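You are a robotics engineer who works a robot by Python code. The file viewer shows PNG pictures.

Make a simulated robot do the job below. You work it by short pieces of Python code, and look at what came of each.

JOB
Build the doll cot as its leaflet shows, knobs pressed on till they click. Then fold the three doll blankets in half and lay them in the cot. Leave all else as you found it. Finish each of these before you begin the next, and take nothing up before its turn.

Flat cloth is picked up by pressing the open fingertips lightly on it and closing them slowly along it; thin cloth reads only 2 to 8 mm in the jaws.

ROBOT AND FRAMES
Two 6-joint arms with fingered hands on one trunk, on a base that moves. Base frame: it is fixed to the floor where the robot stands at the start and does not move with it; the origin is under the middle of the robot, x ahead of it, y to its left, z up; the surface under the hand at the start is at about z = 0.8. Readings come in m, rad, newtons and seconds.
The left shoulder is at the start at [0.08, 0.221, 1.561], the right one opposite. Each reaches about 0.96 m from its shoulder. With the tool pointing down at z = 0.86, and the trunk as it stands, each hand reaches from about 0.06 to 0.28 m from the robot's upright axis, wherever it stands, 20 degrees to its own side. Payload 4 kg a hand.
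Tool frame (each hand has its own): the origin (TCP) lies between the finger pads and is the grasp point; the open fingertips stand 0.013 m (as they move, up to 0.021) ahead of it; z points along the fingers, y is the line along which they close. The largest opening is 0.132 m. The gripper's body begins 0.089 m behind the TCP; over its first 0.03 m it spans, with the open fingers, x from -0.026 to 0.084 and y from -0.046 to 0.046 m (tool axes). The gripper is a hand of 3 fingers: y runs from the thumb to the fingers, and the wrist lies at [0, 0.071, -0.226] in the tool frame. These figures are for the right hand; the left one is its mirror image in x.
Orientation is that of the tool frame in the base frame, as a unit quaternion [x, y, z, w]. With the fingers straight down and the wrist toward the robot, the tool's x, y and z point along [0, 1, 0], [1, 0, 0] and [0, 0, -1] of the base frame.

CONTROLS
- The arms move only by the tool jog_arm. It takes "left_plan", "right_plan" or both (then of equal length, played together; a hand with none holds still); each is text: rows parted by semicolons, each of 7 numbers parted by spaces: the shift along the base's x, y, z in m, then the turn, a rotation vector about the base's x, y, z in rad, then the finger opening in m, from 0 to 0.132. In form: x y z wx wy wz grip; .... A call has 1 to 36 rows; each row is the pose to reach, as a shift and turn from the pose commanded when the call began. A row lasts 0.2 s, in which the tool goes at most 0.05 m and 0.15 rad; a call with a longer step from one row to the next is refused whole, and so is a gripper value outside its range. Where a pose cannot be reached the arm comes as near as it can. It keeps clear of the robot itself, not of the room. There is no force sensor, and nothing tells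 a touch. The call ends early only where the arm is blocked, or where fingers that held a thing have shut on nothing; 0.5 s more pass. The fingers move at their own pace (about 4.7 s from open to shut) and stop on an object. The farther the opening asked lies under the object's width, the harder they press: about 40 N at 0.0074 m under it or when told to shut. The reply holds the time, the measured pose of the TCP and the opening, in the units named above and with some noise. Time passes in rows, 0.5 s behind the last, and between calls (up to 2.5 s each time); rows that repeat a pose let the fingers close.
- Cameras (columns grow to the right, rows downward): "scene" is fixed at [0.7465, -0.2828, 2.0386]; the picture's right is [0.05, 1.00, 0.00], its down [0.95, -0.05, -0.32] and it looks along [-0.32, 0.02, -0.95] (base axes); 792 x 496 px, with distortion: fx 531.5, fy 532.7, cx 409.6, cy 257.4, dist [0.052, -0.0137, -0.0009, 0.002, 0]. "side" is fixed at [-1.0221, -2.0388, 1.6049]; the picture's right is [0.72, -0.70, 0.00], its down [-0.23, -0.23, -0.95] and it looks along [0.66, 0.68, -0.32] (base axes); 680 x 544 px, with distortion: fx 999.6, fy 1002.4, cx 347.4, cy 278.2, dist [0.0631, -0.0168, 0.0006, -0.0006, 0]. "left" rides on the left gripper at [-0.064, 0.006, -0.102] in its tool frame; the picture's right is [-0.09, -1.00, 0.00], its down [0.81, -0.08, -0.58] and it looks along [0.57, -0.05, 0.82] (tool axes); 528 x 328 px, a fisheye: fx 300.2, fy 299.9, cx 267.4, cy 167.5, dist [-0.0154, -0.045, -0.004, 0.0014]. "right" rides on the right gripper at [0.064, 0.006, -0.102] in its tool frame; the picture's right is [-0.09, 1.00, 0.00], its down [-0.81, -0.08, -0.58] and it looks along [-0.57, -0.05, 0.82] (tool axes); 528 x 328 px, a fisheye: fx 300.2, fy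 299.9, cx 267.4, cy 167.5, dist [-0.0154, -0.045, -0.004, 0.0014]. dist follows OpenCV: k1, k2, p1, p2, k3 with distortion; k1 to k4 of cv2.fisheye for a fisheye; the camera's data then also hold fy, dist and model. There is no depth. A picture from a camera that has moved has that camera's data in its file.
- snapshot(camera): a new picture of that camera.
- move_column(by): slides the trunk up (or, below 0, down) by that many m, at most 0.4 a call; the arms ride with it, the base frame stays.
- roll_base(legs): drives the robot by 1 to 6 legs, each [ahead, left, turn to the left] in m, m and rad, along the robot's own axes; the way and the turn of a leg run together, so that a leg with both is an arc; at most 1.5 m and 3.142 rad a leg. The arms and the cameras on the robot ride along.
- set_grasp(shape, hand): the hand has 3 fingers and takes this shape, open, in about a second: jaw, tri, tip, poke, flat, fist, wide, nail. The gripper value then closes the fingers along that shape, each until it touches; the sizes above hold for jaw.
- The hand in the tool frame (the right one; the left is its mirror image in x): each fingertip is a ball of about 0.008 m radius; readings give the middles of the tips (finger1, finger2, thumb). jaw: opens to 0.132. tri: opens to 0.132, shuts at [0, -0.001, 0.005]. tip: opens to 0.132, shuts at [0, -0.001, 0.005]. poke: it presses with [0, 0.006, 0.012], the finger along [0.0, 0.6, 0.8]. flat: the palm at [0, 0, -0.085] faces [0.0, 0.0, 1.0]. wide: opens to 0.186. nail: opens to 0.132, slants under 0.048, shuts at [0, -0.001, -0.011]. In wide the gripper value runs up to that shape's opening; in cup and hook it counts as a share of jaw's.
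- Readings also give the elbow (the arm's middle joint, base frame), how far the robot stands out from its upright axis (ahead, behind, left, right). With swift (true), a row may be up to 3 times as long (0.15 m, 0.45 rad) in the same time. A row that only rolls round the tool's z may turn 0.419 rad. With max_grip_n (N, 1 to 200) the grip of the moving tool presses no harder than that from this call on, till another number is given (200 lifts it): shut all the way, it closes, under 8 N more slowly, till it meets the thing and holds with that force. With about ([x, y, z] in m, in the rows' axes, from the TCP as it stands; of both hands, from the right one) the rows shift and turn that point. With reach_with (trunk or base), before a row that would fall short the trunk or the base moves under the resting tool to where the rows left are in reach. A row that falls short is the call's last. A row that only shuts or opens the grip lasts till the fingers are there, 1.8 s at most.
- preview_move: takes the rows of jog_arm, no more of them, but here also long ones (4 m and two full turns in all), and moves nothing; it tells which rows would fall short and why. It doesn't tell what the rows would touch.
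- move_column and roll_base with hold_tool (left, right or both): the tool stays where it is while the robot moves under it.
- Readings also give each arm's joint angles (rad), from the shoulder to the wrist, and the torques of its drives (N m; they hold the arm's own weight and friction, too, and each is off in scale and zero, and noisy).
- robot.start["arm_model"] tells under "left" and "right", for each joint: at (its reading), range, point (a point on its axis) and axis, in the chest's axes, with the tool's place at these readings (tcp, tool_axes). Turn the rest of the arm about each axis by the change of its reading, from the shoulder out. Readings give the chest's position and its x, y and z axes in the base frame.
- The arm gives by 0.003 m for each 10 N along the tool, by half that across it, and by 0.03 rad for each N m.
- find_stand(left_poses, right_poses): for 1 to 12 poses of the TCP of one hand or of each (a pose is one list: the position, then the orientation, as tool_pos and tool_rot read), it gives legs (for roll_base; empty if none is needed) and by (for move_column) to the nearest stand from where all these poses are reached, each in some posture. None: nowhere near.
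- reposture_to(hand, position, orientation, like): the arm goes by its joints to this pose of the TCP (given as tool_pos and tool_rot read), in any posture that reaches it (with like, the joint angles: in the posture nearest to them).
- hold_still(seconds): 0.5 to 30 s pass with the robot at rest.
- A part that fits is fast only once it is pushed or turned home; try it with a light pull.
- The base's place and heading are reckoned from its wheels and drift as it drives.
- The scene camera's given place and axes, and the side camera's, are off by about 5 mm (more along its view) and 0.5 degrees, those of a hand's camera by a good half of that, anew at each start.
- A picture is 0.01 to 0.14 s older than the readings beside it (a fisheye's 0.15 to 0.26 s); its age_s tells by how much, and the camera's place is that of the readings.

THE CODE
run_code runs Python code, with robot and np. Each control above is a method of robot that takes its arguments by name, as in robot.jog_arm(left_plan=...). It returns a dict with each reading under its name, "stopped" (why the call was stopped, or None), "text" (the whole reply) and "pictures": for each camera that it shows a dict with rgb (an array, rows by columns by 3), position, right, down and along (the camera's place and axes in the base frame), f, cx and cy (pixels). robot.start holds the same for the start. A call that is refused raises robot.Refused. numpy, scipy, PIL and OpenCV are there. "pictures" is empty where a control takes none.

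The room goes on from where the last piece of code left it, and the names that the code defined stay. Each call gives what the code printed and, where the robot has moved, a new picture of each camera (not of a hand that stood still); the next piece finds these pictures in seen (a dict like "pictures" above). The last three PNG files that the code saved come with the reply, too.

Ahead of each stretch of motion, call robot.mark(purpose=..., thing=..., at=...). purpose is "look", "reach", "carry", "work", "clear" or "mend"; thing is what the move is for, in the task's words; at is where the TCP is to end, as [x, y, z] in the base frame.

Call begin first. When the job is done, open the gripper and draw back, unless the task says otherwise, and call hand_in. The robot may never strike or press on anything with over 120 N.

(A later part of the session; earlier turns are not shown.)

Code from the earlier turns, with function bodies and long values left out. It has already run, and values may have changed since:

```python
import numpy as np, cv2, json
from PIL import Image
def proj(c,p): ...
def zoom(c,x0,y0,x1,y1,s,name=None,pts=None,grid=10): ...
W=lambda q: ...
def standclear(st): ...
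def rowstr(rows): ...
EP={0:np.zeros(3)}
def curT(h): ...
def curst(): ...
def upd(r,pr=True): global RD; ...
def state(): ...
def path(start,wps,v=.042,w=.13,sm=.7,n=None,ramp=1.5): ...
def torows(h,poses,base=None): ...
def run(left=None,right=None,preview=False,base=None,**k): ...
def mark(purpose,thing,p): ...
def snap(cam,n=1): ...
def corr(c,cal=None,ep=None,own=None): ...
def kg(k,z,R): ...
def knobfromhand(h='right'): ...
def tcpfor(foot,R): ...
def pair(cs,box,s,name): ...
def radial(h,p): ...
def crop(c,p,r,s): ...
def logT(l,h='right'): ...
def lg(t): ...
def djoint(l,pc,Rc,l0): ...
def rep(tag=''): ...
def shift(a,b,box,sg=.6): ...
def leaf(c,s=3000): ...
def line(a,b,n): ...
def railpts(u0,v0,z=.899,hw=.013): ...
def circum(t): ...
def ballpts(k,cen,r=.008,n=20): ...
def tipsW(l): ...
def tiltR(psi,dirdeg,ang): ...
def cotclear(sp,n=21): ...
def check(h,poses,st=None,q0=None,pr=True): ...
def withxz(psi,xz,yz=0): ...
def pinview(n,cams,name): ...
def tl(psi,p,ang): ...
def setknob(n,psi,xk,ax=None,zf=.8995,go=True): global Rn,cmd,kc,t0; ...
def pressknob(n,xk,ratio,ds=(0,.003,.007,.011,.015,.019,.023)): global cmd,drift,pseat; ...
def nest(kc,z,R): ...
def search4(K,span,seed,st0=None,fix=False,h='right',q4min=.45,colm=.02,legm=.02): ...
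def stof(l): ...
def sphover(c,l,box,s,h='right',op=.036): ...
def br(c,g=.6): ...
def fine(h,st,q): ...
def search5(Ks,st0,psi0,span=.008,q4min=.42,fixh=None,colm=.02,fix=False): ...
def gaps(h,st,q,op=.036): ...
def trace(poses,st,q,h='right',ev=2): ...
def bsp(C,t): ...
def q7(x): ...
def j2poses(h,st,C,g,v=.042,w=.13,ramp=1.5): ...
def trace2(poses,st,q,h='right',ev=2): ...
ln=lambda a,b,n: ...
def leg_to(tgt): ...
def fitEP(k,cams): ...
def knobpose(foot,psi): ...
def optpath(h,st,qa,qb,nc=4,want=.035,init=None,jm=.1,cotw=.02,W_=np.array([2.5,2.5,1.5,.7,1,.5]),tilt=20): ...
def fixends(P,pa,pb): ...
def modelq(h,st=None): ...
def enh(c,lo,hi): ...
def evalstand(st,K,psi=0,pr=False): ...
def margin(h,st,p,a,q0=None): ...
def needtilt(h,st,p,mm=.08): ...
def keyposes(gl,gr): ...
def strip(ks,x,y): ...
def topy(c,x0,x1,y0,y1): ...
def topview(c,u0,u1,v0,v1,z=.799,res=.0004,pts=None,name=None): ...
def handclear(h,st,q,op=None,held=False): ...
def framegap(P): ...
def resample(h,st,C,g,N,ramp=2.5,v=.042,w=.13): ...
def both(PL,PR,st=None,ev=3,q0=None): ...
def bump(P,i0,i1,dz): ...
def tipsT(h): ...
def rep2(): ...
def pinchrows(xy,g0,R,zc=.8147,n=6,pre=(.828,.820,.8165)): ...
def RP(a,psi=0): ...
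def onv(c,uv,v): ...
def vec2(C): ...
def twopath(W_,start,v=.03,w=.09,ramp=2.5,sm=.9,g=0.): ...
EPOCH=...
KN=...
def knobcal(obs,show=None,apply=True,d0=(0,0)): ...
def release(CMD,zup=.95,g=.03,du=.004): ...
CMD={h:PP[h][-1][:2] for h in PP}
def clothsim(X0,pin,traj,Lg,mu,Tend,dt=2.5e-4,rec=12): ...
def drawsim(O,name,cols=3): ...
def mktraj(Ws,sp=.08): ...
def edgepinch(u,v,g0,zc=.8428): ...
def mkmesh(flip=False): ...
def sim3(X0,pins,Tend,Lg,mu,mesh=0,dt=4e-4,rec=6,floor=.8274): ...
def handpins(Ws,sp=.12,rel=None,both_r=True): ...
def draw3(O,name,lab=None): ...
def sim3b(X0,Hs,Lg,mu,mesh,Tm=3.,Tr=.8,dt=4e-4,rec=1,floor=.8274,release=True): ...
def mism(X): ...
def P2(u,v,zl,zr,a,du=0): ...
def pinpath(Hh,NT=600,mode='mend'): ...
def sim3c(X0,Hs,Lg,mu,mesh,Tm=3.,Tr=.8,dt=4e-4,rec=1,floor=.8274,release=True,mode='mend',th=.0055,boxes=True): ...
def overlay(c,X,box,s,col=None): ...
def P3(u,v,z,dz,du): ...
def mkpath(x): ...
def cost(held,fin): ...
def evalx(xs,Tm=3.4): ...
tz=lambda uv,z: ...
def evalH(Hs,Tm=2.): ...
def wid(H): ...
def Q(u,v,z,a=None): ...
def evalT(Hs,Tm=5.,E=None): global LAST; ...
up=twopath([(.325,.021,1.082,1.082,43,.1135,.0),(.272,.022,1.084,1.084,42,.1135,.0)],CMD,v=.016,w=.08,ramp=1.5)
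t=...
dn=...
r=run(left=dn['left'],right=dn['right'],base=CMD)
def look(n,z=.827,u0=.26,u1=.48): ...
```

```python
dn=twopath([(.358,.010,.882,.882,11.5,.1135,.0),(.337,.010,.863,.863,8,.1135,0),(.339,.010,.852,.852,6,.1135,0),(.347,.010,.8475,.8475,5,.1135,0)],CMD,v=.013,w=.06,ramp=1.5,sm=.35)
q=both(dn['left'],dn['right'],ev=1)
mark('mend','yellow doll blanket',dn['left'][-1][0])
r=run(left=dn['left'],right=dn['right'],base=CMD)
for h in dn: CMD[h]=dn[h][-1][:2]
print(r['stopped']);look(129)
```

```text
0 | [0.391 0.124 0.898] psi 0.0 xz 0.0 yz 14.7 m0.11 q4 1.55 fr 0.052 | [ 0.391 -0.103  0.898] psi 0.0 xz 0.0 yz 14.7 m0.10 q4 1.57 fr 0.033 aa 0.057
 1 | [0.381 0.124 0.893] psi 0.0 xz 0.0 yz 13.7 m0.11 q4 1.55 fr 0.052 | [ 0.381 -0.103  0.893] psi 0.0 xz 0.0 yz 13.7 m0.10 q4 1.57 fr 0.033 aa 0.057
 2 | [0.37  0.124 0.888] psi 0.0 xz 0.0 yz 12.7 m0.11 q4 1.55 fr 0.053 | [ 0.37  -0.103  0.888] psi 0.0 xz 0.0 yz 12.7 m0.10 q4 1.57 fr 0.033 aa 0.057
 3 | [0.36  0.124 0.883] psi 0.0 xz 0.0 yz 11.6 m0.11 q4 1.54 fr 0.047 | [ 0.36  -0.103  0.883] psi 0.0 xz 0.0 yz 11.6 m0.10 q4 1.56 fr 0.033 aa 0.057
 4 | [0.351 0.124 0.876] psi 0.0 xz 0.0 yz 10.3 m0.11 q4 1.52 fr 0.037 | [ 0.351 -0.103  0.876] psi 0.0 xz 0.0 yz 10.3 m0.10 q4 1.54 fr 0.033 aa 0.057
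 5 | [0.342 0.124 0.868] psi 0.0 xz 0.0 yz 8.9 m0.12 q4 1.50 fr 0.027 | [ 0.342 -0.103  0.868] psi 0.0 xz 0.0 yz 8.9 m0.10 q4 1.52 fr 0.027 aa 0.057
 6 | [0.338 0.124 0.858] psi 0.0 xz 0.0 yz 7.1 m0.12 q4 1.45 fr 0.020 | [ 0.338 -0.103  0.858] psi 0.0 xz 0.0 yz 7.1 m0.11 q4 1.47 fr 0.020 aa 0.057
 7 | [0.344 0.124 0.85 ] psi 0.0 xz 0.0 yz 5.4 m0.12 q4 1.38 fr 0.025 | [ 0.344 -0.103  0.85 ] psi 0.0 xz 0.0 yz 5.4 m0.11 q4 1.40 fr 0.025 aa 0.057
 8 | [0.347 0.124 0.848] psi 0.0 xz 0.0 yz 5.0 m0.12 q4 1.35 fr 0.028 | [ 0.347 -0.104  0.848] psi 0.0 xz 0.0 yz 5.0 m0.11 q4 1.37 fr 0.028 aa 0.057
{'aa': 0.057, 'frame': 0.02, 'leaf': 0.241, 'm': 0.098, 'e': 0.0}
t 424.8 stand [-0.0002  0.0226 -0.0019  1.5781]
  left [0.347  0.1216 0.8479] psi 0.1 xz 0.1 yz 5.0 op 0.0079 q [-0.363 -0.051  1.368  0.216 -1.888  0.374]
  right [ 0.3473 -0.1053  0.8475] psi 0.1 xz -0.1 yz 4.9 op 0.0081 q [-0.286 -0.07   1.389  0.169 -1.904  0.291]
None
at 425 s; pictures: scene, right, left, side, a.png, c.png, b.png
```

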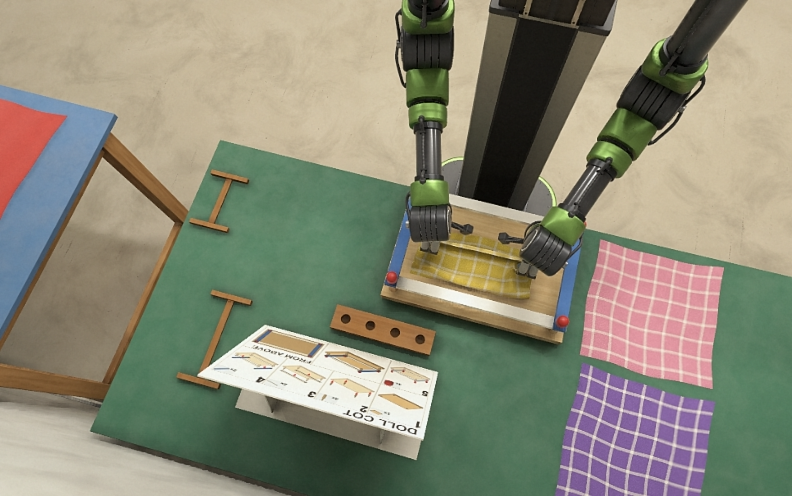

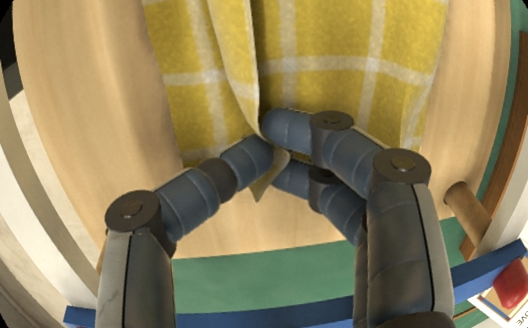

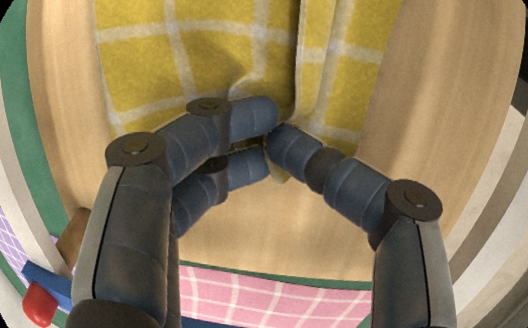

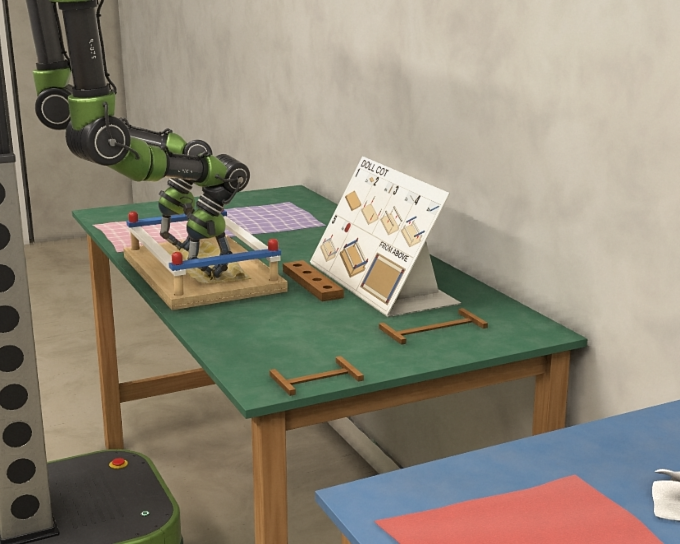

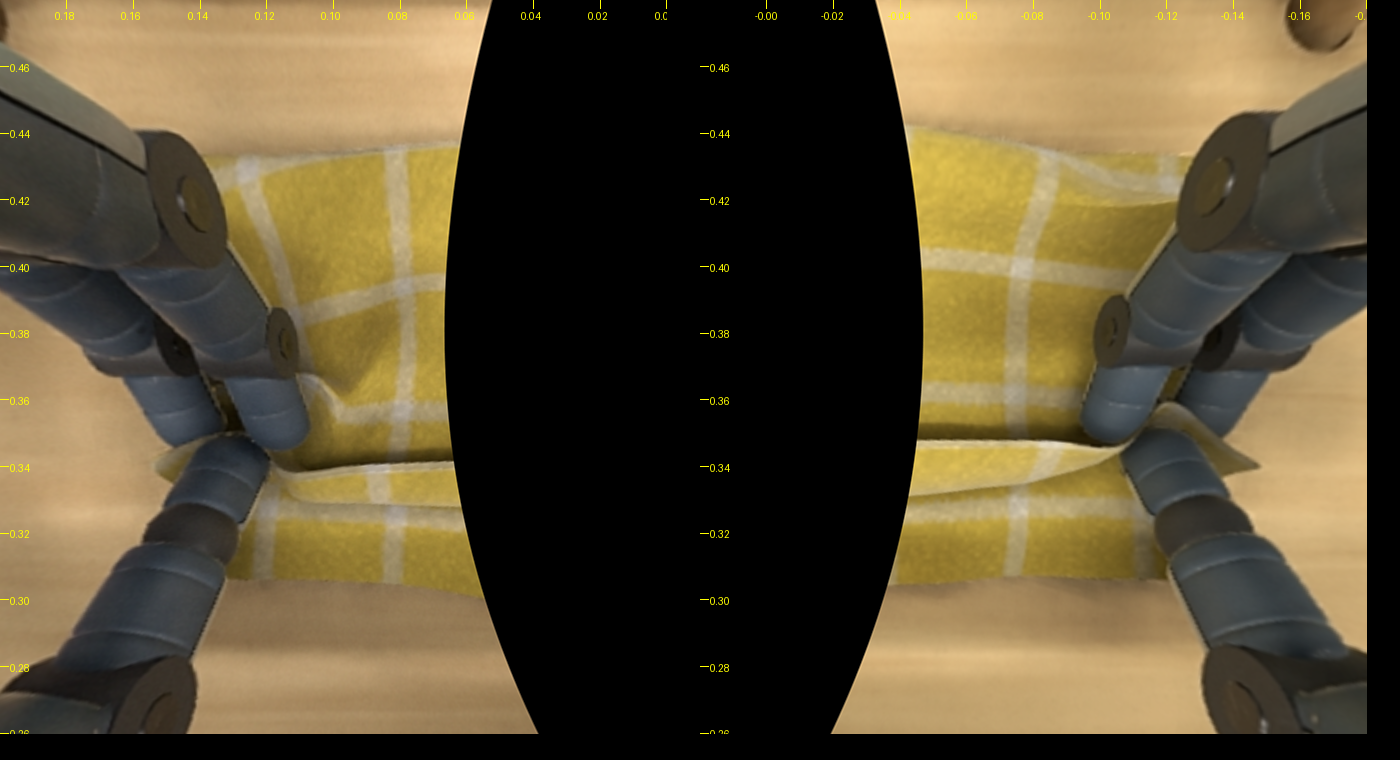

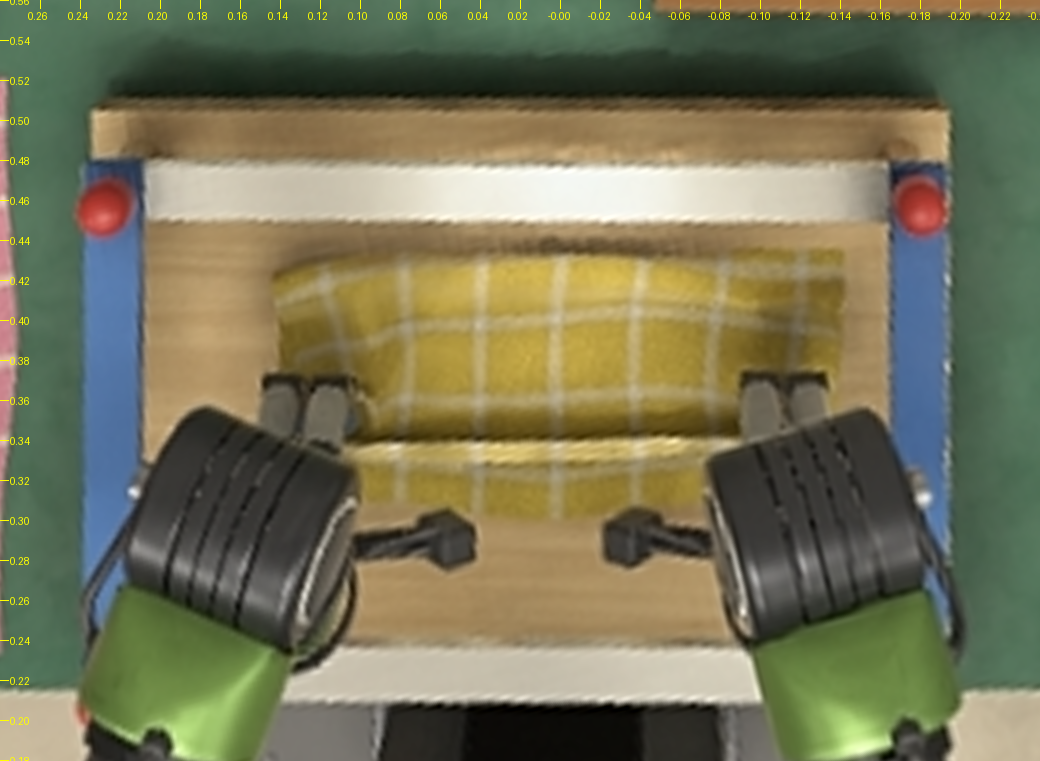

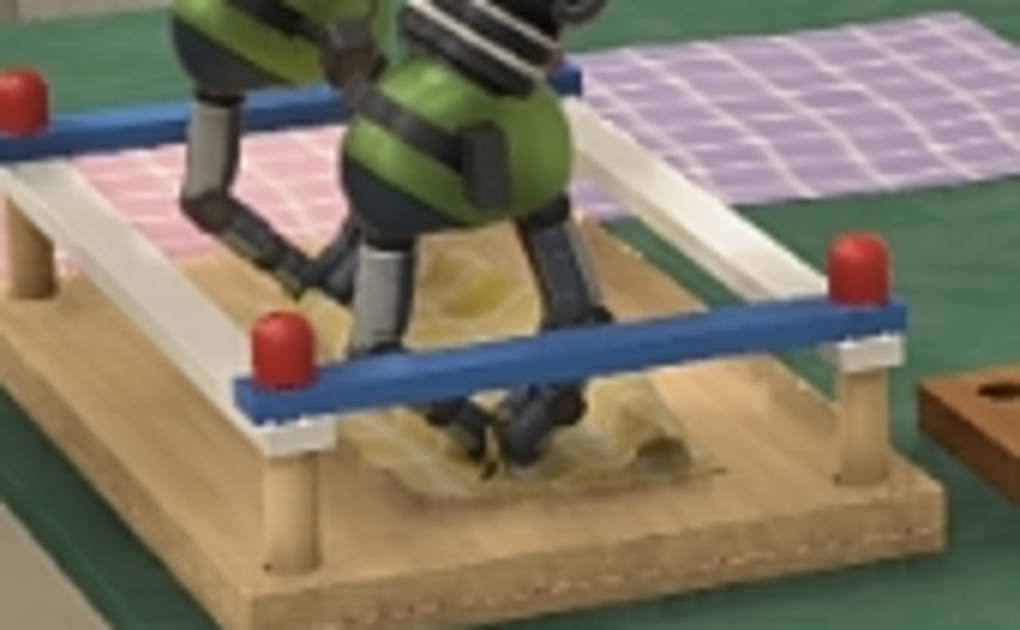

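```python
PP={}
for h in CMD:
    v=CMD[h][0][1]
    PP[h]=[(np.array([u,v,z]),RP(a),gg) for u,z,a,gg in((.347,.8448,4,0),(.346,.8438,4,.013),(.343,.8435,4,.019),(.340,.8435,4,.025),(.337,.8435,3.5,.031),(.334,.8437,3.5,.037),(.3335,.844,3.5,.038),(.334,.852,5,.038))]
e={h:PP[h][-1][:2] for h in PP};x=vec2(e)
up=twopath([(.343,x[1],.89,.89,13,x[5]),(.35,.02,.945,.945,23,.1135)],e,v=.028,w=.08,ramp=1.5,g=.042)
PL=PP['left']+up['left'];PR=PP['right']+up['right']
q=both(PL,PR,ev=0)
mark('clear','yellow doll blanket',PL[-1][0])
r=run(left=PL,right=PR,base=CMD);CMD['left']=PL[-1][:2];CMD['right']=PR[-1][:2]
print(r['stopped']);look(130)
```

```text
{'aa': 0.057, 'frame': 0.009, 'leaf': 0.258, 'm': 0.093, 'e': 0.0}
t 428.1 stand [-0.0016  0.0228 -0.0019  1.5781]
  left [0.3498 0.1318 0.945 ] psi 0.0 xz 0.2 yz 22.7 op 0.041 q [-0.422 -0.286  1.888  0.126 -1.876  0.449]
  right [ 0.35   -0.0953  0.9454] psi 0.2 xz -0.0 yz 22.8 op 0.0412 q [-0.391 -0.295  1.897  0.117 -1.878  0.408]
None
at 428 s; pictures: scene, right, left, side, a.png, c.png, b.png
```

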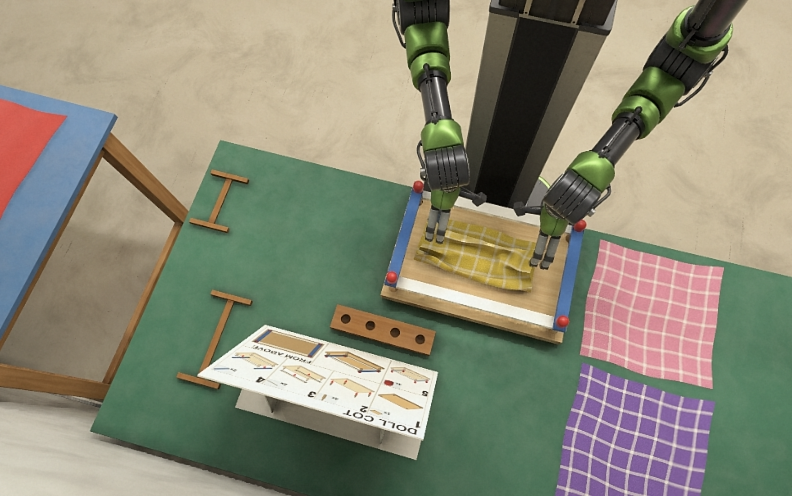

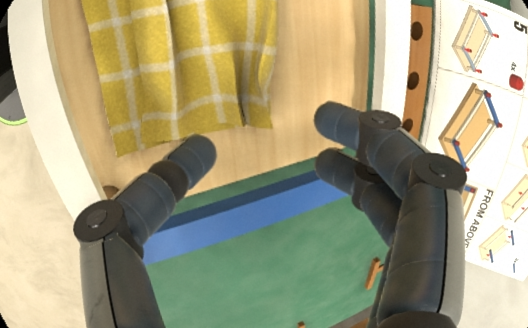

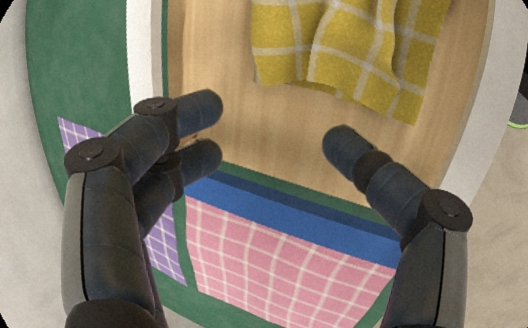

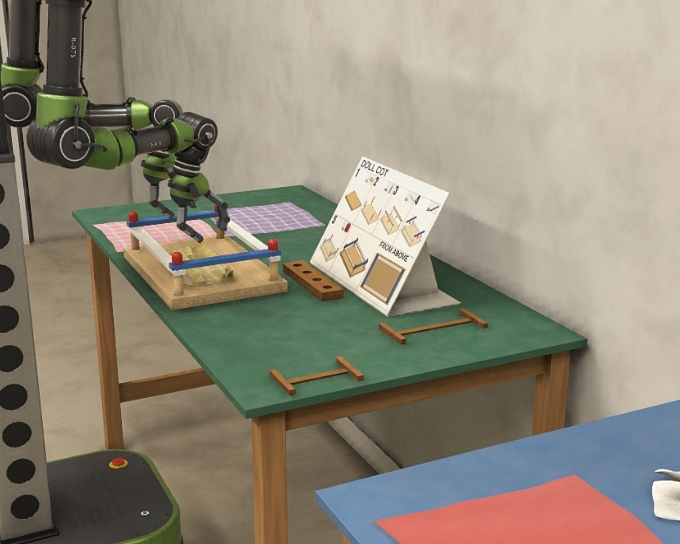

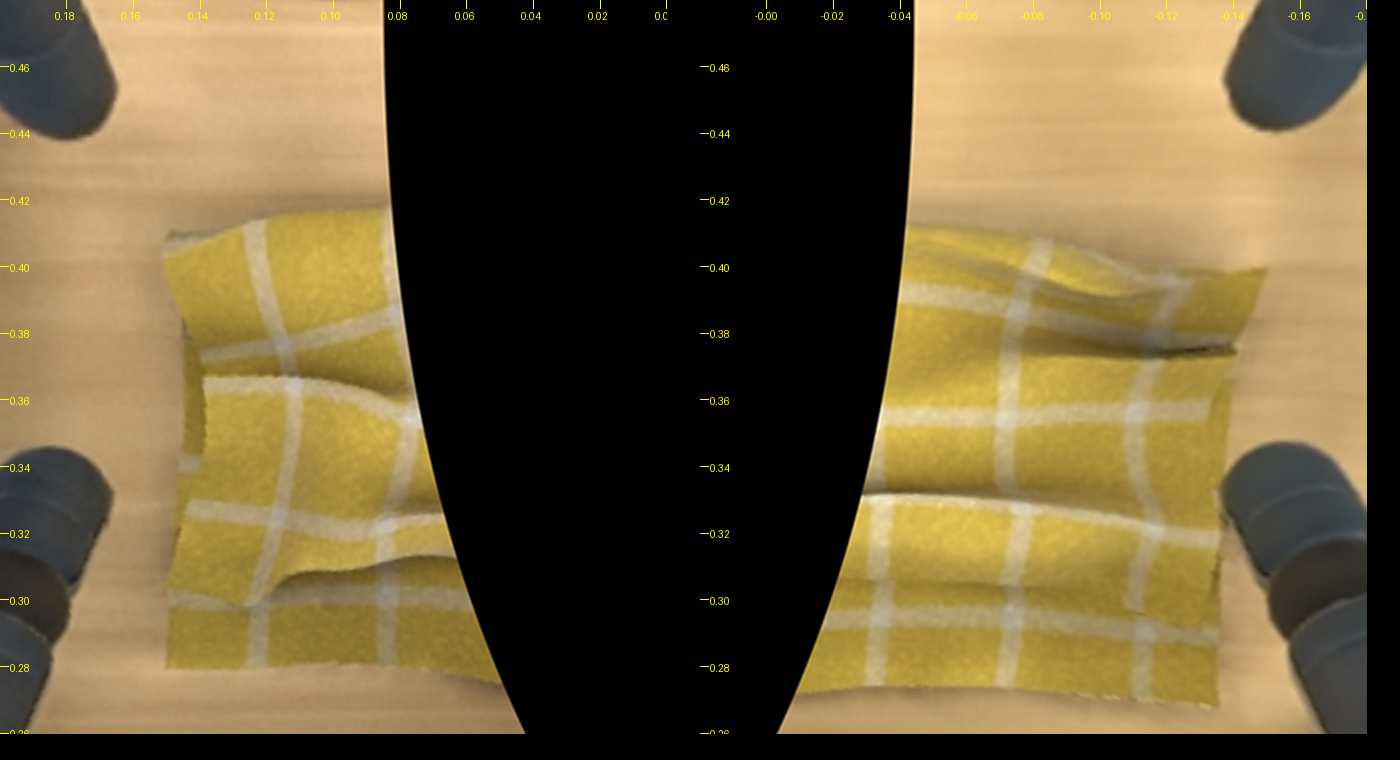

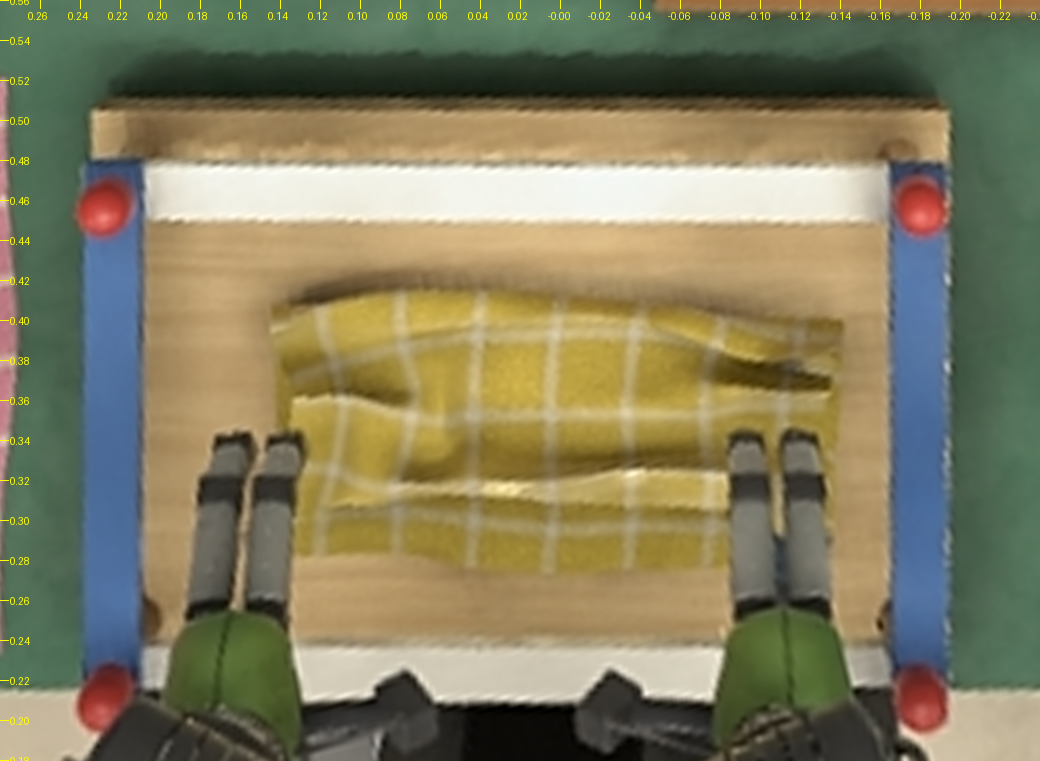

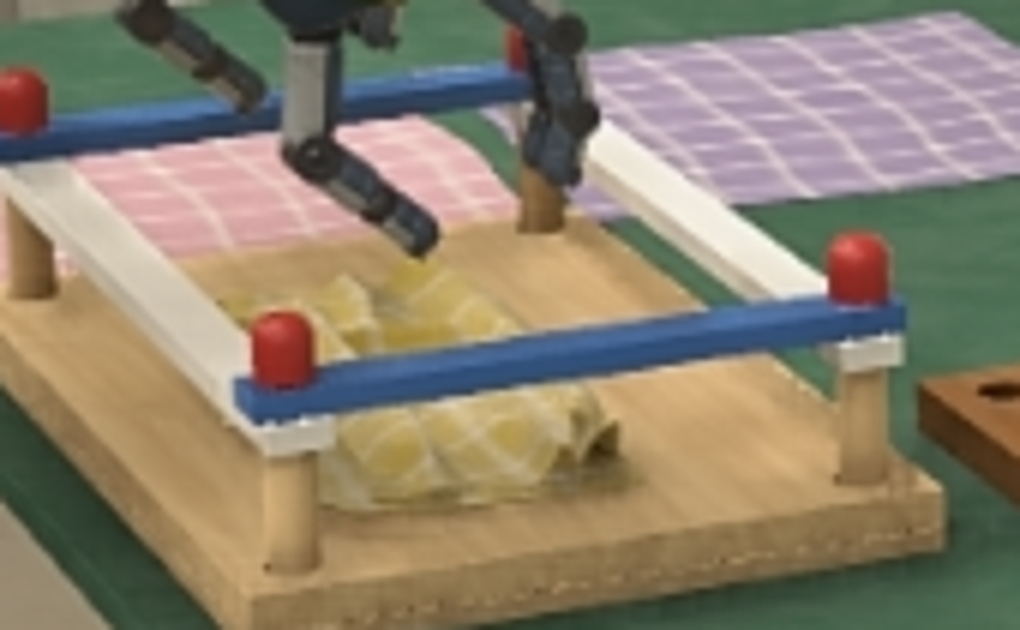

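```python
print(EP,EPOCH)
D131=snap('scene',16)
topview(D131,.19,.87,.25,.64,z=.801,res=.0005,name='a.png')
```

```text
{0: array([0., 0., 0.]), 1: array([-0.003 , -0.0004,  0.0014]), 2: array([-0.0058, -0.0014,  0.0048]), 3: array([-0.0041, -0.0011,  0.0016]), 4: array([-0.0046,  0.0034,  0.0034])} 4
at 428 s; pictures: a.png
```

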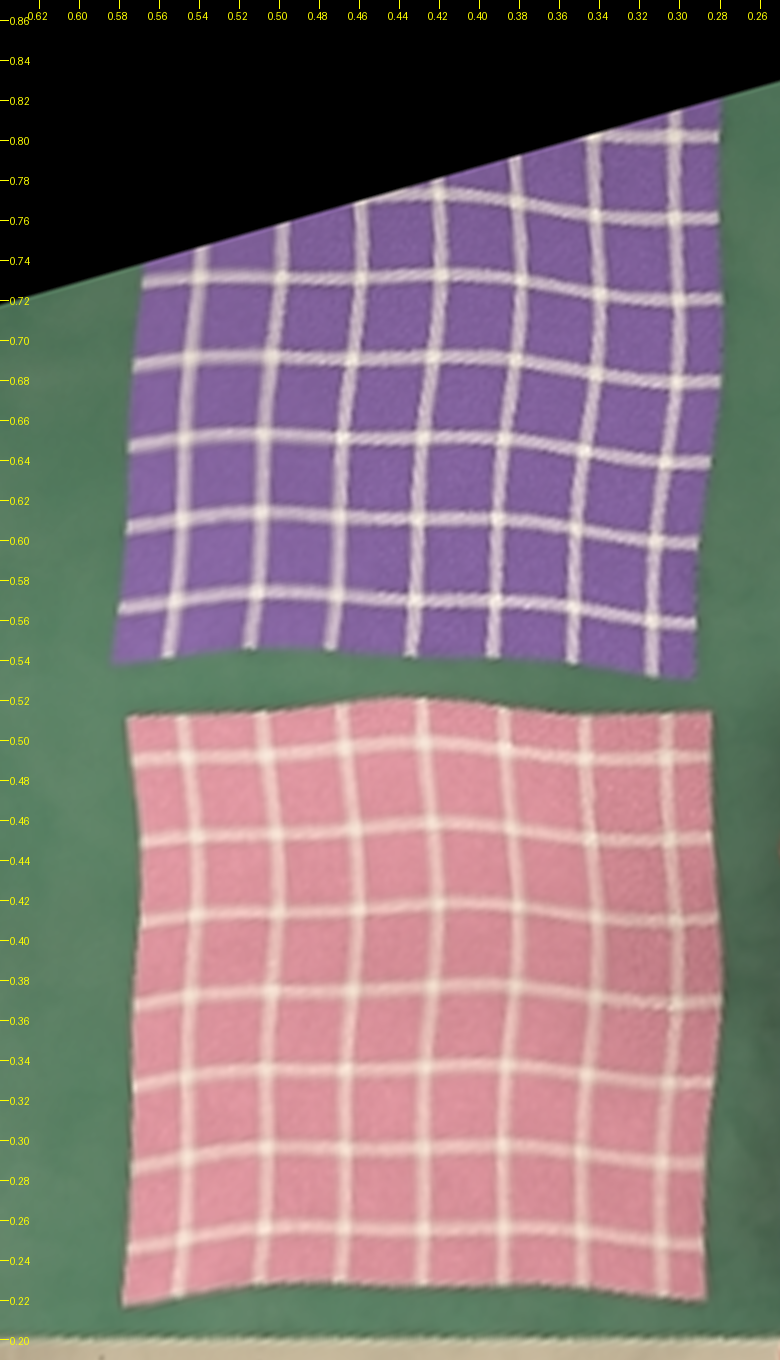

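```python
for v in(.38,.39,.40,.41,.42,.43): print(v,np.round(standclear((0.,v,0)),3),np.round(standclear((.2,v,0)),3))
stP=np.array([0.,.40,0,1.578])
K=[(.35,.0,.945,23),(.367,.0,.86,8),(.367,0,.8133,2),(.35,0,.8133,2),(.35,0,.90,14),(.34,-.015,1.0,32),(.32,-.03,1.07,42)]
q=both([(np.array([u,.548+dv,z]),RP(a),.044) for u,dv,z,a in K],[(np.array([u,.312+dv,z]),RP(a),.044) for u,dv,z,a in K],st=stP,ev=1)
```

```text
0.38 [0.255 0.043] [0.055 0.04 ]
0.39 [0.255 0.033] [0.055 0.03 ]
0.4 [0.255 0.023] [0.055 0.02 ]
0.41 [0.255 0.014] [0.055 0.01 ]
0.42 [0.255 0.004] [0.055 0.   ]
0.43 [ 0.255 -0.005] [ 0.055 -0.01 ]
 0 | [0.35  0.548 0.945] psi 0.0 xz 0.0 yz 23.0 m0.13 q4 1.91 fr 0.272 | [0.35  0.312 0.945] psi 0.0 xz 0.0 yz 23.0 m0.14 q4 1.87 fr 0.084 aa 0.066
 1 | [0.367 0.548 0.86 ] psi 0.0 xz 0.0 yz 8.0 m0.10 q4 1.43 fr 0.248 | [0.367 0.312 0.86 ] psi 0.0 xz 0.0 yz 8.0 m0.13 q4 1.38 fr 0.066 aa 0.066
 2 | [0.367 0.548 0.813] psi 0.0 xz 0.0 yz 2.0 m0.17 q4 1.12 fr 0.240 | [0.367 0.312 0.813] psi 0.0 xz 0.0 yz 2.0 m0.21 q4 1.06 fr 0.055 aa 0.066
 3 | [0.35  0.548 0.813] psi 0.0 xz 0.0 yz 2.0 m0.17 q4 1.18 fr 0.240 | [0.35  0.312 0.813] psi 0.0 xz 0.0 yz 2.0 m0.20 q4 1.12 fr 0.055 aa 0.066
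 4 | [0.35  0.548 0.9  ] psi 0.0 xz 0.0 yz 14.0 m0.08 q4 1.69 fr 0.260 | [0.35  0.312 0.9  ] psi 0.0 xz 0.0 yz 14.0 m0.11 q4 1.64 fr 0.067 aa 0.066
 5 | [0.34  0.533 1.   ] psi 0.0 xz 0.0 yz 32.0 m0.17 q4 2.13 fr 0.279 | [0.34  0.297 1.   ] psi 0.0 xz 0.0 yz 32.0 m0.17 q4 2.11 fr 0.100 aa 0.066
 6 | [0.32  0.518 1.07 ] psi 0.0 xz 0.0 yz 42.0 m0.20 q4 2.36 fr 0.304 | [0.32  0.282 1.07 ] psi 0.0 xz 0.0 yz 42.0 m0.20 q4 2.37 fr 0.133 aa 0.066
{'aa': 0.066, 'frame': 0.055, 'leaf': 0.383, 'm': 0.083, 'e': 0.0}
at 428 s; pictures: none, as the robot has not moved
```

```python
st0=curst();tg=(0.,.39,0.)
mark('reach','pink doll blanket',np.array([.35,.50,.945]))
r=upd(robot.roll_base(legs=[leg_to(tg)]))
EPOCH+=1;EP[EPOCH]=EP[EPOCH-1].copy()
R132=snap('right',5);L132=snap('left',5);D132=snap('scene',8)
for n in('H3','H4','H1','H2'): print(n,proj(corr(R132),W(KN[n])).round(0))
im=Image.new('RGB',(1500,900));im.paste(topview(L132,.20,.54,.40,.62,z=.801,res=.0004),(0,0));im.paste(topview(R132,.20,.54,.16,.40,z=.801,res=.0004),(700,0));im.save('a.png')
```

```text
t 430.4 stand [ 0.0017  0.3983 -0.0038  1.5781]
  left [0.3536 0.5032 0.9449] psi 0.1 xz -0.0 yz 22.6 op 0.041 q [-0.426 -0.283  1.888  0.126 -1.878  0.452]
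  right [0.3529 0.2761 0.9453] psi 0.1 xz -0.1 yz 22.8 op 0.0412 q [-0.387 -0.295  1.895  0.117 -1.878  0.403]
H3 [101. 251.]
H4 [394. 154.]
H1 [223. 387.]
H2 [346. 338.]
at 430 s; pictures: scene, right, left, side, a.png
```

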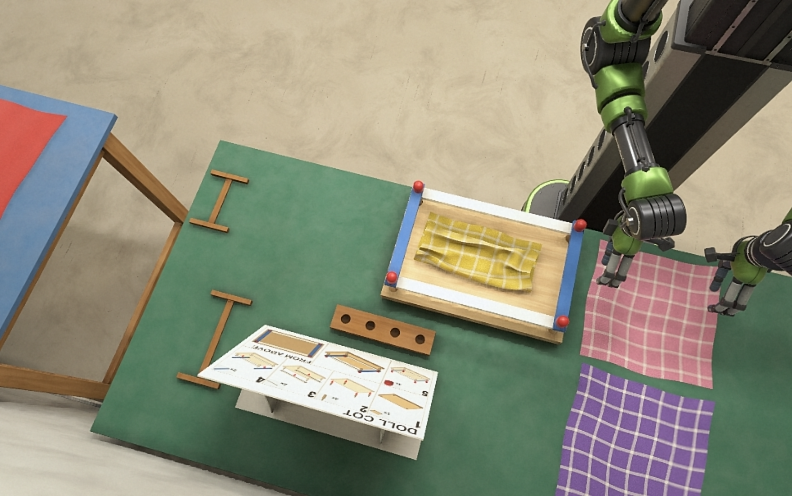

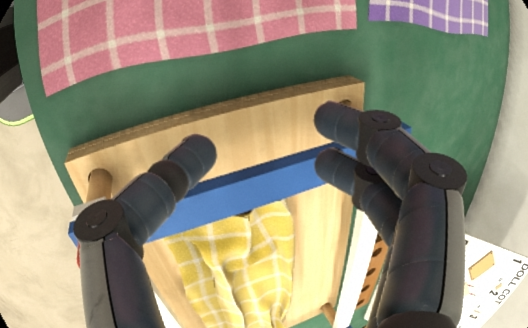

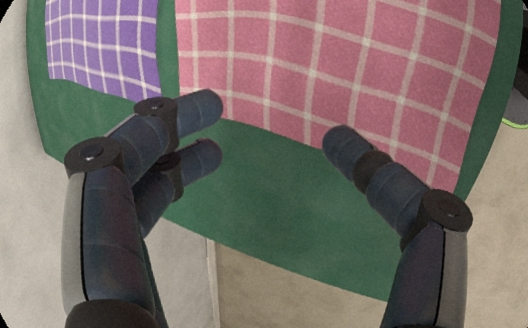

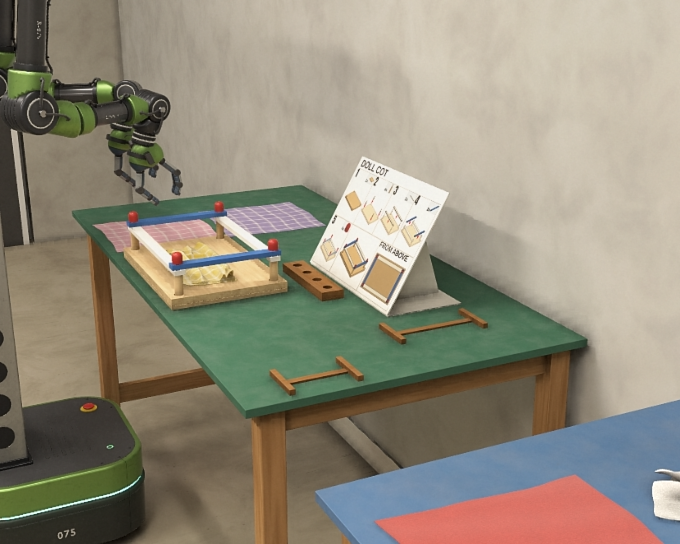

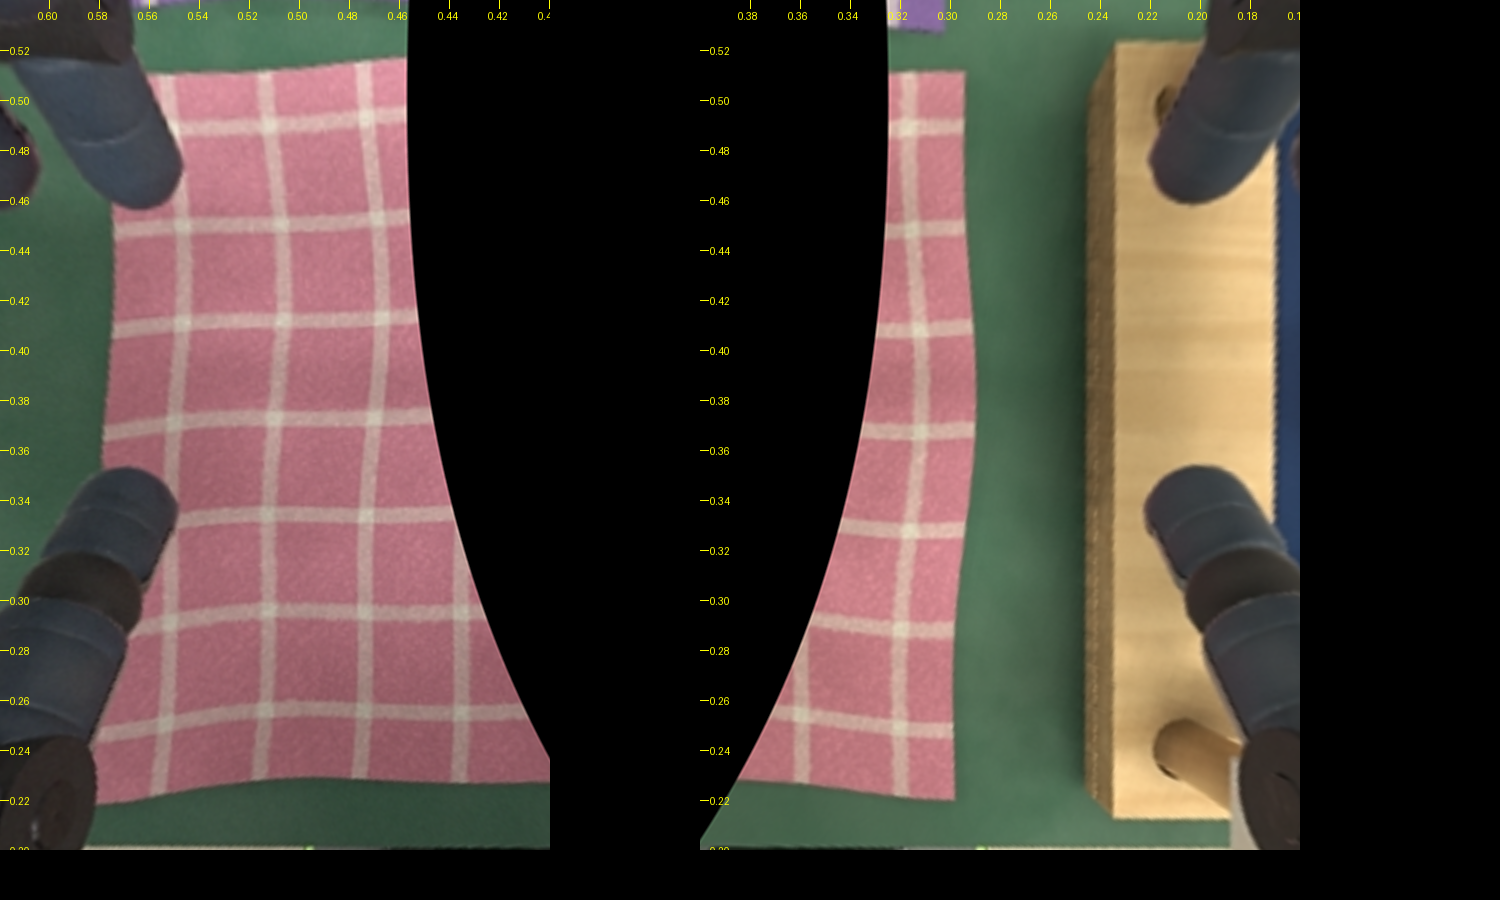

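```python
EP[EPOCH][:2]+=(W(np.array([.001,-.0075,0]))-W(np.zeros(3)))[:2]
CMD={h:(curT(h)[0],curT(h)[1]) for h in('left','right')};state()
def pinch2(xy,g0=.044,zc=.8135,a=2,psi=0):
    R=RP(a,psi);y=np.r_[R[:2,1],0];y/=np.linalg.norm(y)
    P=[(np.r_[xy,z],R,g0) for z in(.8175,zc,zc)]
    for gg in np.linspace(g0,.013,8)[1:]: P.append((np.r_[xy,zc]-y*(g0-gg)/2*.9,R,gg))
    pe=P[-1][0];return P+[(pe-y*d+[0,0,dz],R,0.) for d,dz in((.001,.0003),(.002,.0008),(.0025,.0014),(.0025,.0018))]
XY={'left':(.3685,.548),'right':(.3665,.312)};PP={}
for h in XY:
    PP[h]=path(CMD[h]+(.044,),[(np.r_[XY[h],.875],RP(11),.044),(np.r_[XY[h],.825],RP(2.5),.044)],v=.03,w=.09,n=7,ramp=1.8)
n1=7
for h in XY: PP[h]+=pinch2(XY[h])
q=both(PP['left'],PP['right'],ev=3)
t=robot.preview_move(left_plan=rowstr(torows('left',PP['left'],CMD['left'])),right_plan=rowstr(torows('right',PP['right'],CMD['right'])))['text']
print([l for l in t.split('\n') if 'fingertips' not in l])
if 'every row is in reach' in t:
    mark('reach','pink doll blanket',PP['left'][-1][0])
    r=run(left=PP['left'],right=PP['right'],base=CMD,max_grip_n=20)
    for h in PP: CMD[h]=PP[h][-1][:2]
    print(r['stopped']);print(tipsT('left').round(4),tipsT('right').round(4))
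    R133=snap('right',4);L133=snap('left',4);D133=snap('scene',10)
    topview(D133,.19,.56,.25,.62,z=.803,res=.0004,name='a.png')
    im=Image.new('RGB',(1400,900));im.paste(topview(L133,.20,.54,.44,.62,z=.803,res=.0004),(0,0));im.paste(topview(R133,.20,.54,.24,.42,z=.803,res=.0004),(700,0));im.save('b.png')
```

```text
t 430.4 stand [ 0.0027  0.3908 -0.0038  1.5781]
  left [0.3546 0.4957 0.9449] psi 0.1 xz -0.0 yz 22.6 op 0.041 q [-0.426 -0.283  1.888  0.126 -1.878  0.452]
  right [0.3539 0.2686 0.9453] psi 0.1 xz -0.1 yz 22.8 op 0.0412 q [-0.387 -0.295  1.895  0.117 -1.878  0.403]
 0 | [0.356 0.5   0.939] psi 0.1 xz -0.0 yz 21.7 m0.12 q4 1.85 fr 0.230 | [0.355 0.272 0.939] psi 0.1 xz -0.1 yz 21.8 m0.12 q4 1.86 fr 0.045 aa 0.058
 3 | [0.367 0.541 0.879] psi 0.0 xz -0.0 yz 11.6 m0.10 q4 1.56 fr 0.246 | [0.365 0.307 0.877] psi 0.0 xz -0.0 yz 11.4 m0.13 q4 1.50 fr 0.062 aa 0.065
 6 | [0.368 0.548 0.825] psi 0.0 xz 0.0 yz 2.5 m0.13 q4 1.20 fr 0.241 | [0.366 0.312 0.825] psi 0.0 xz 0.0 yz 2.5 m0.18 q4 1.13 fr 0.059 aa 0.066
 9 | [0.368 0.548 0.814] psi 0.0 xz 0.0 yz 2.0 m0.17 q4 1.14 fr 0.240 | [0.366 0.312 0.814] psi 0.0 xz 0.0 yz 2.0 m0.22 q4 1.06 fr 0.055 aa 0.066
12 | [0.363 0.548 0.814] psi 0.0 xz 0.0 yz 2.0 m0.17 q4 1.16 fr 0.240 | [0.361 0.312 0.814] psi 0.0 xz 0.0 yz 2.0 m0.21 q4 1.08 fr 0.055 aa 0.066
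15 | [0.357 0.548 0.814] psi 0.0 xz 0.0 yz 2.0 m0.16 q4 1.18 fr 0.240 | [0.355 0.312 0.814] psi 0.0 xz 0.0 yz 2.0 m0.21 q4 1.10 fr 0.055 aa 0.066
18 | [0.353 0.548 0.814] psi 0.0 xz 0.0 yz 2.0 m0.16 q4 1.19 fr 0.240 | [0.351 0.312 0.814] psi 0.0 xz 0.0 yz 2.0 m0.21 q4 1.12 fr 0.055 aa 0.066
20 | [0.352 0.548 0.815] psi 0.0 xz 0.0 yz 2.0 m0.16 q4 1.20 fr 0.240 | [0.35  0.312 0.815] psi 0.0 xz 0.0 yz 2.0 m0.20 q4 1.13 fr 0.056 aa 0.066
{'aa': 0.058, 'frame': 0.045, 'leaf': 0.383, 'm': 0.1, 'e': 0.0}
['every row is in reach']
STOPPED stopped in row 21 (right hand): the held thing left the tool; the commanded pose is now the measured one time_s: 435.1
left_tool_pos: [0.5109, 0.4117, 0.8156]
left_tool_rot: [0.811, 0.585, 0.011, 0.014]
left_opening: 0.0
left_shape: jaw
left_fingertips: [[-0.012, 0.0009, 0.0049], [0.0115, 0.0015, 0.0051], [-0.0001, -0.0017, 0.0022]]
left_joint angles: [-0.178, -0.019, 0.0, 1.223, 0.112, -1.855, 0.175]
left_joint torques: [-1.12, 7.13, -1.03, 7.49, 0.23, -0.6, 0.07]
left_elbow: [0.3, 0.538, 1.203]
rig
t 435.1 stand [ 0.0036  0.385  -0.0037  1.5781]
  left [0.3517 0.5453 0.8156] psi -0.1 xz 0.1 yz 2.0 op 0.0 q [-0.178 -0.019  1.223  0.112 -1.855  0.175]
  right [0.3507 0.3098 0.8162] psi 0.0 xz 0.1 yz 2.2 op 0.0 q [-0.419  0.051  1.145  0.258 -1.803  0.396]
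stopped in row 21 (right hand): the held thing left the tool; the commanded pose is now the measured one
[[0.3528 0.5333 0.8107]
 [0.3534 0.5568 0.8106]
 [0.3501 0.5452 0.8133]] [[0.3542 0.322  0.8096]
 [0.3532 0.2981 0.81  ]
 [0.3457 0.3103 0.8118]]
at 436 s; pictures: scene, right, left, side, a.png, b.png
```

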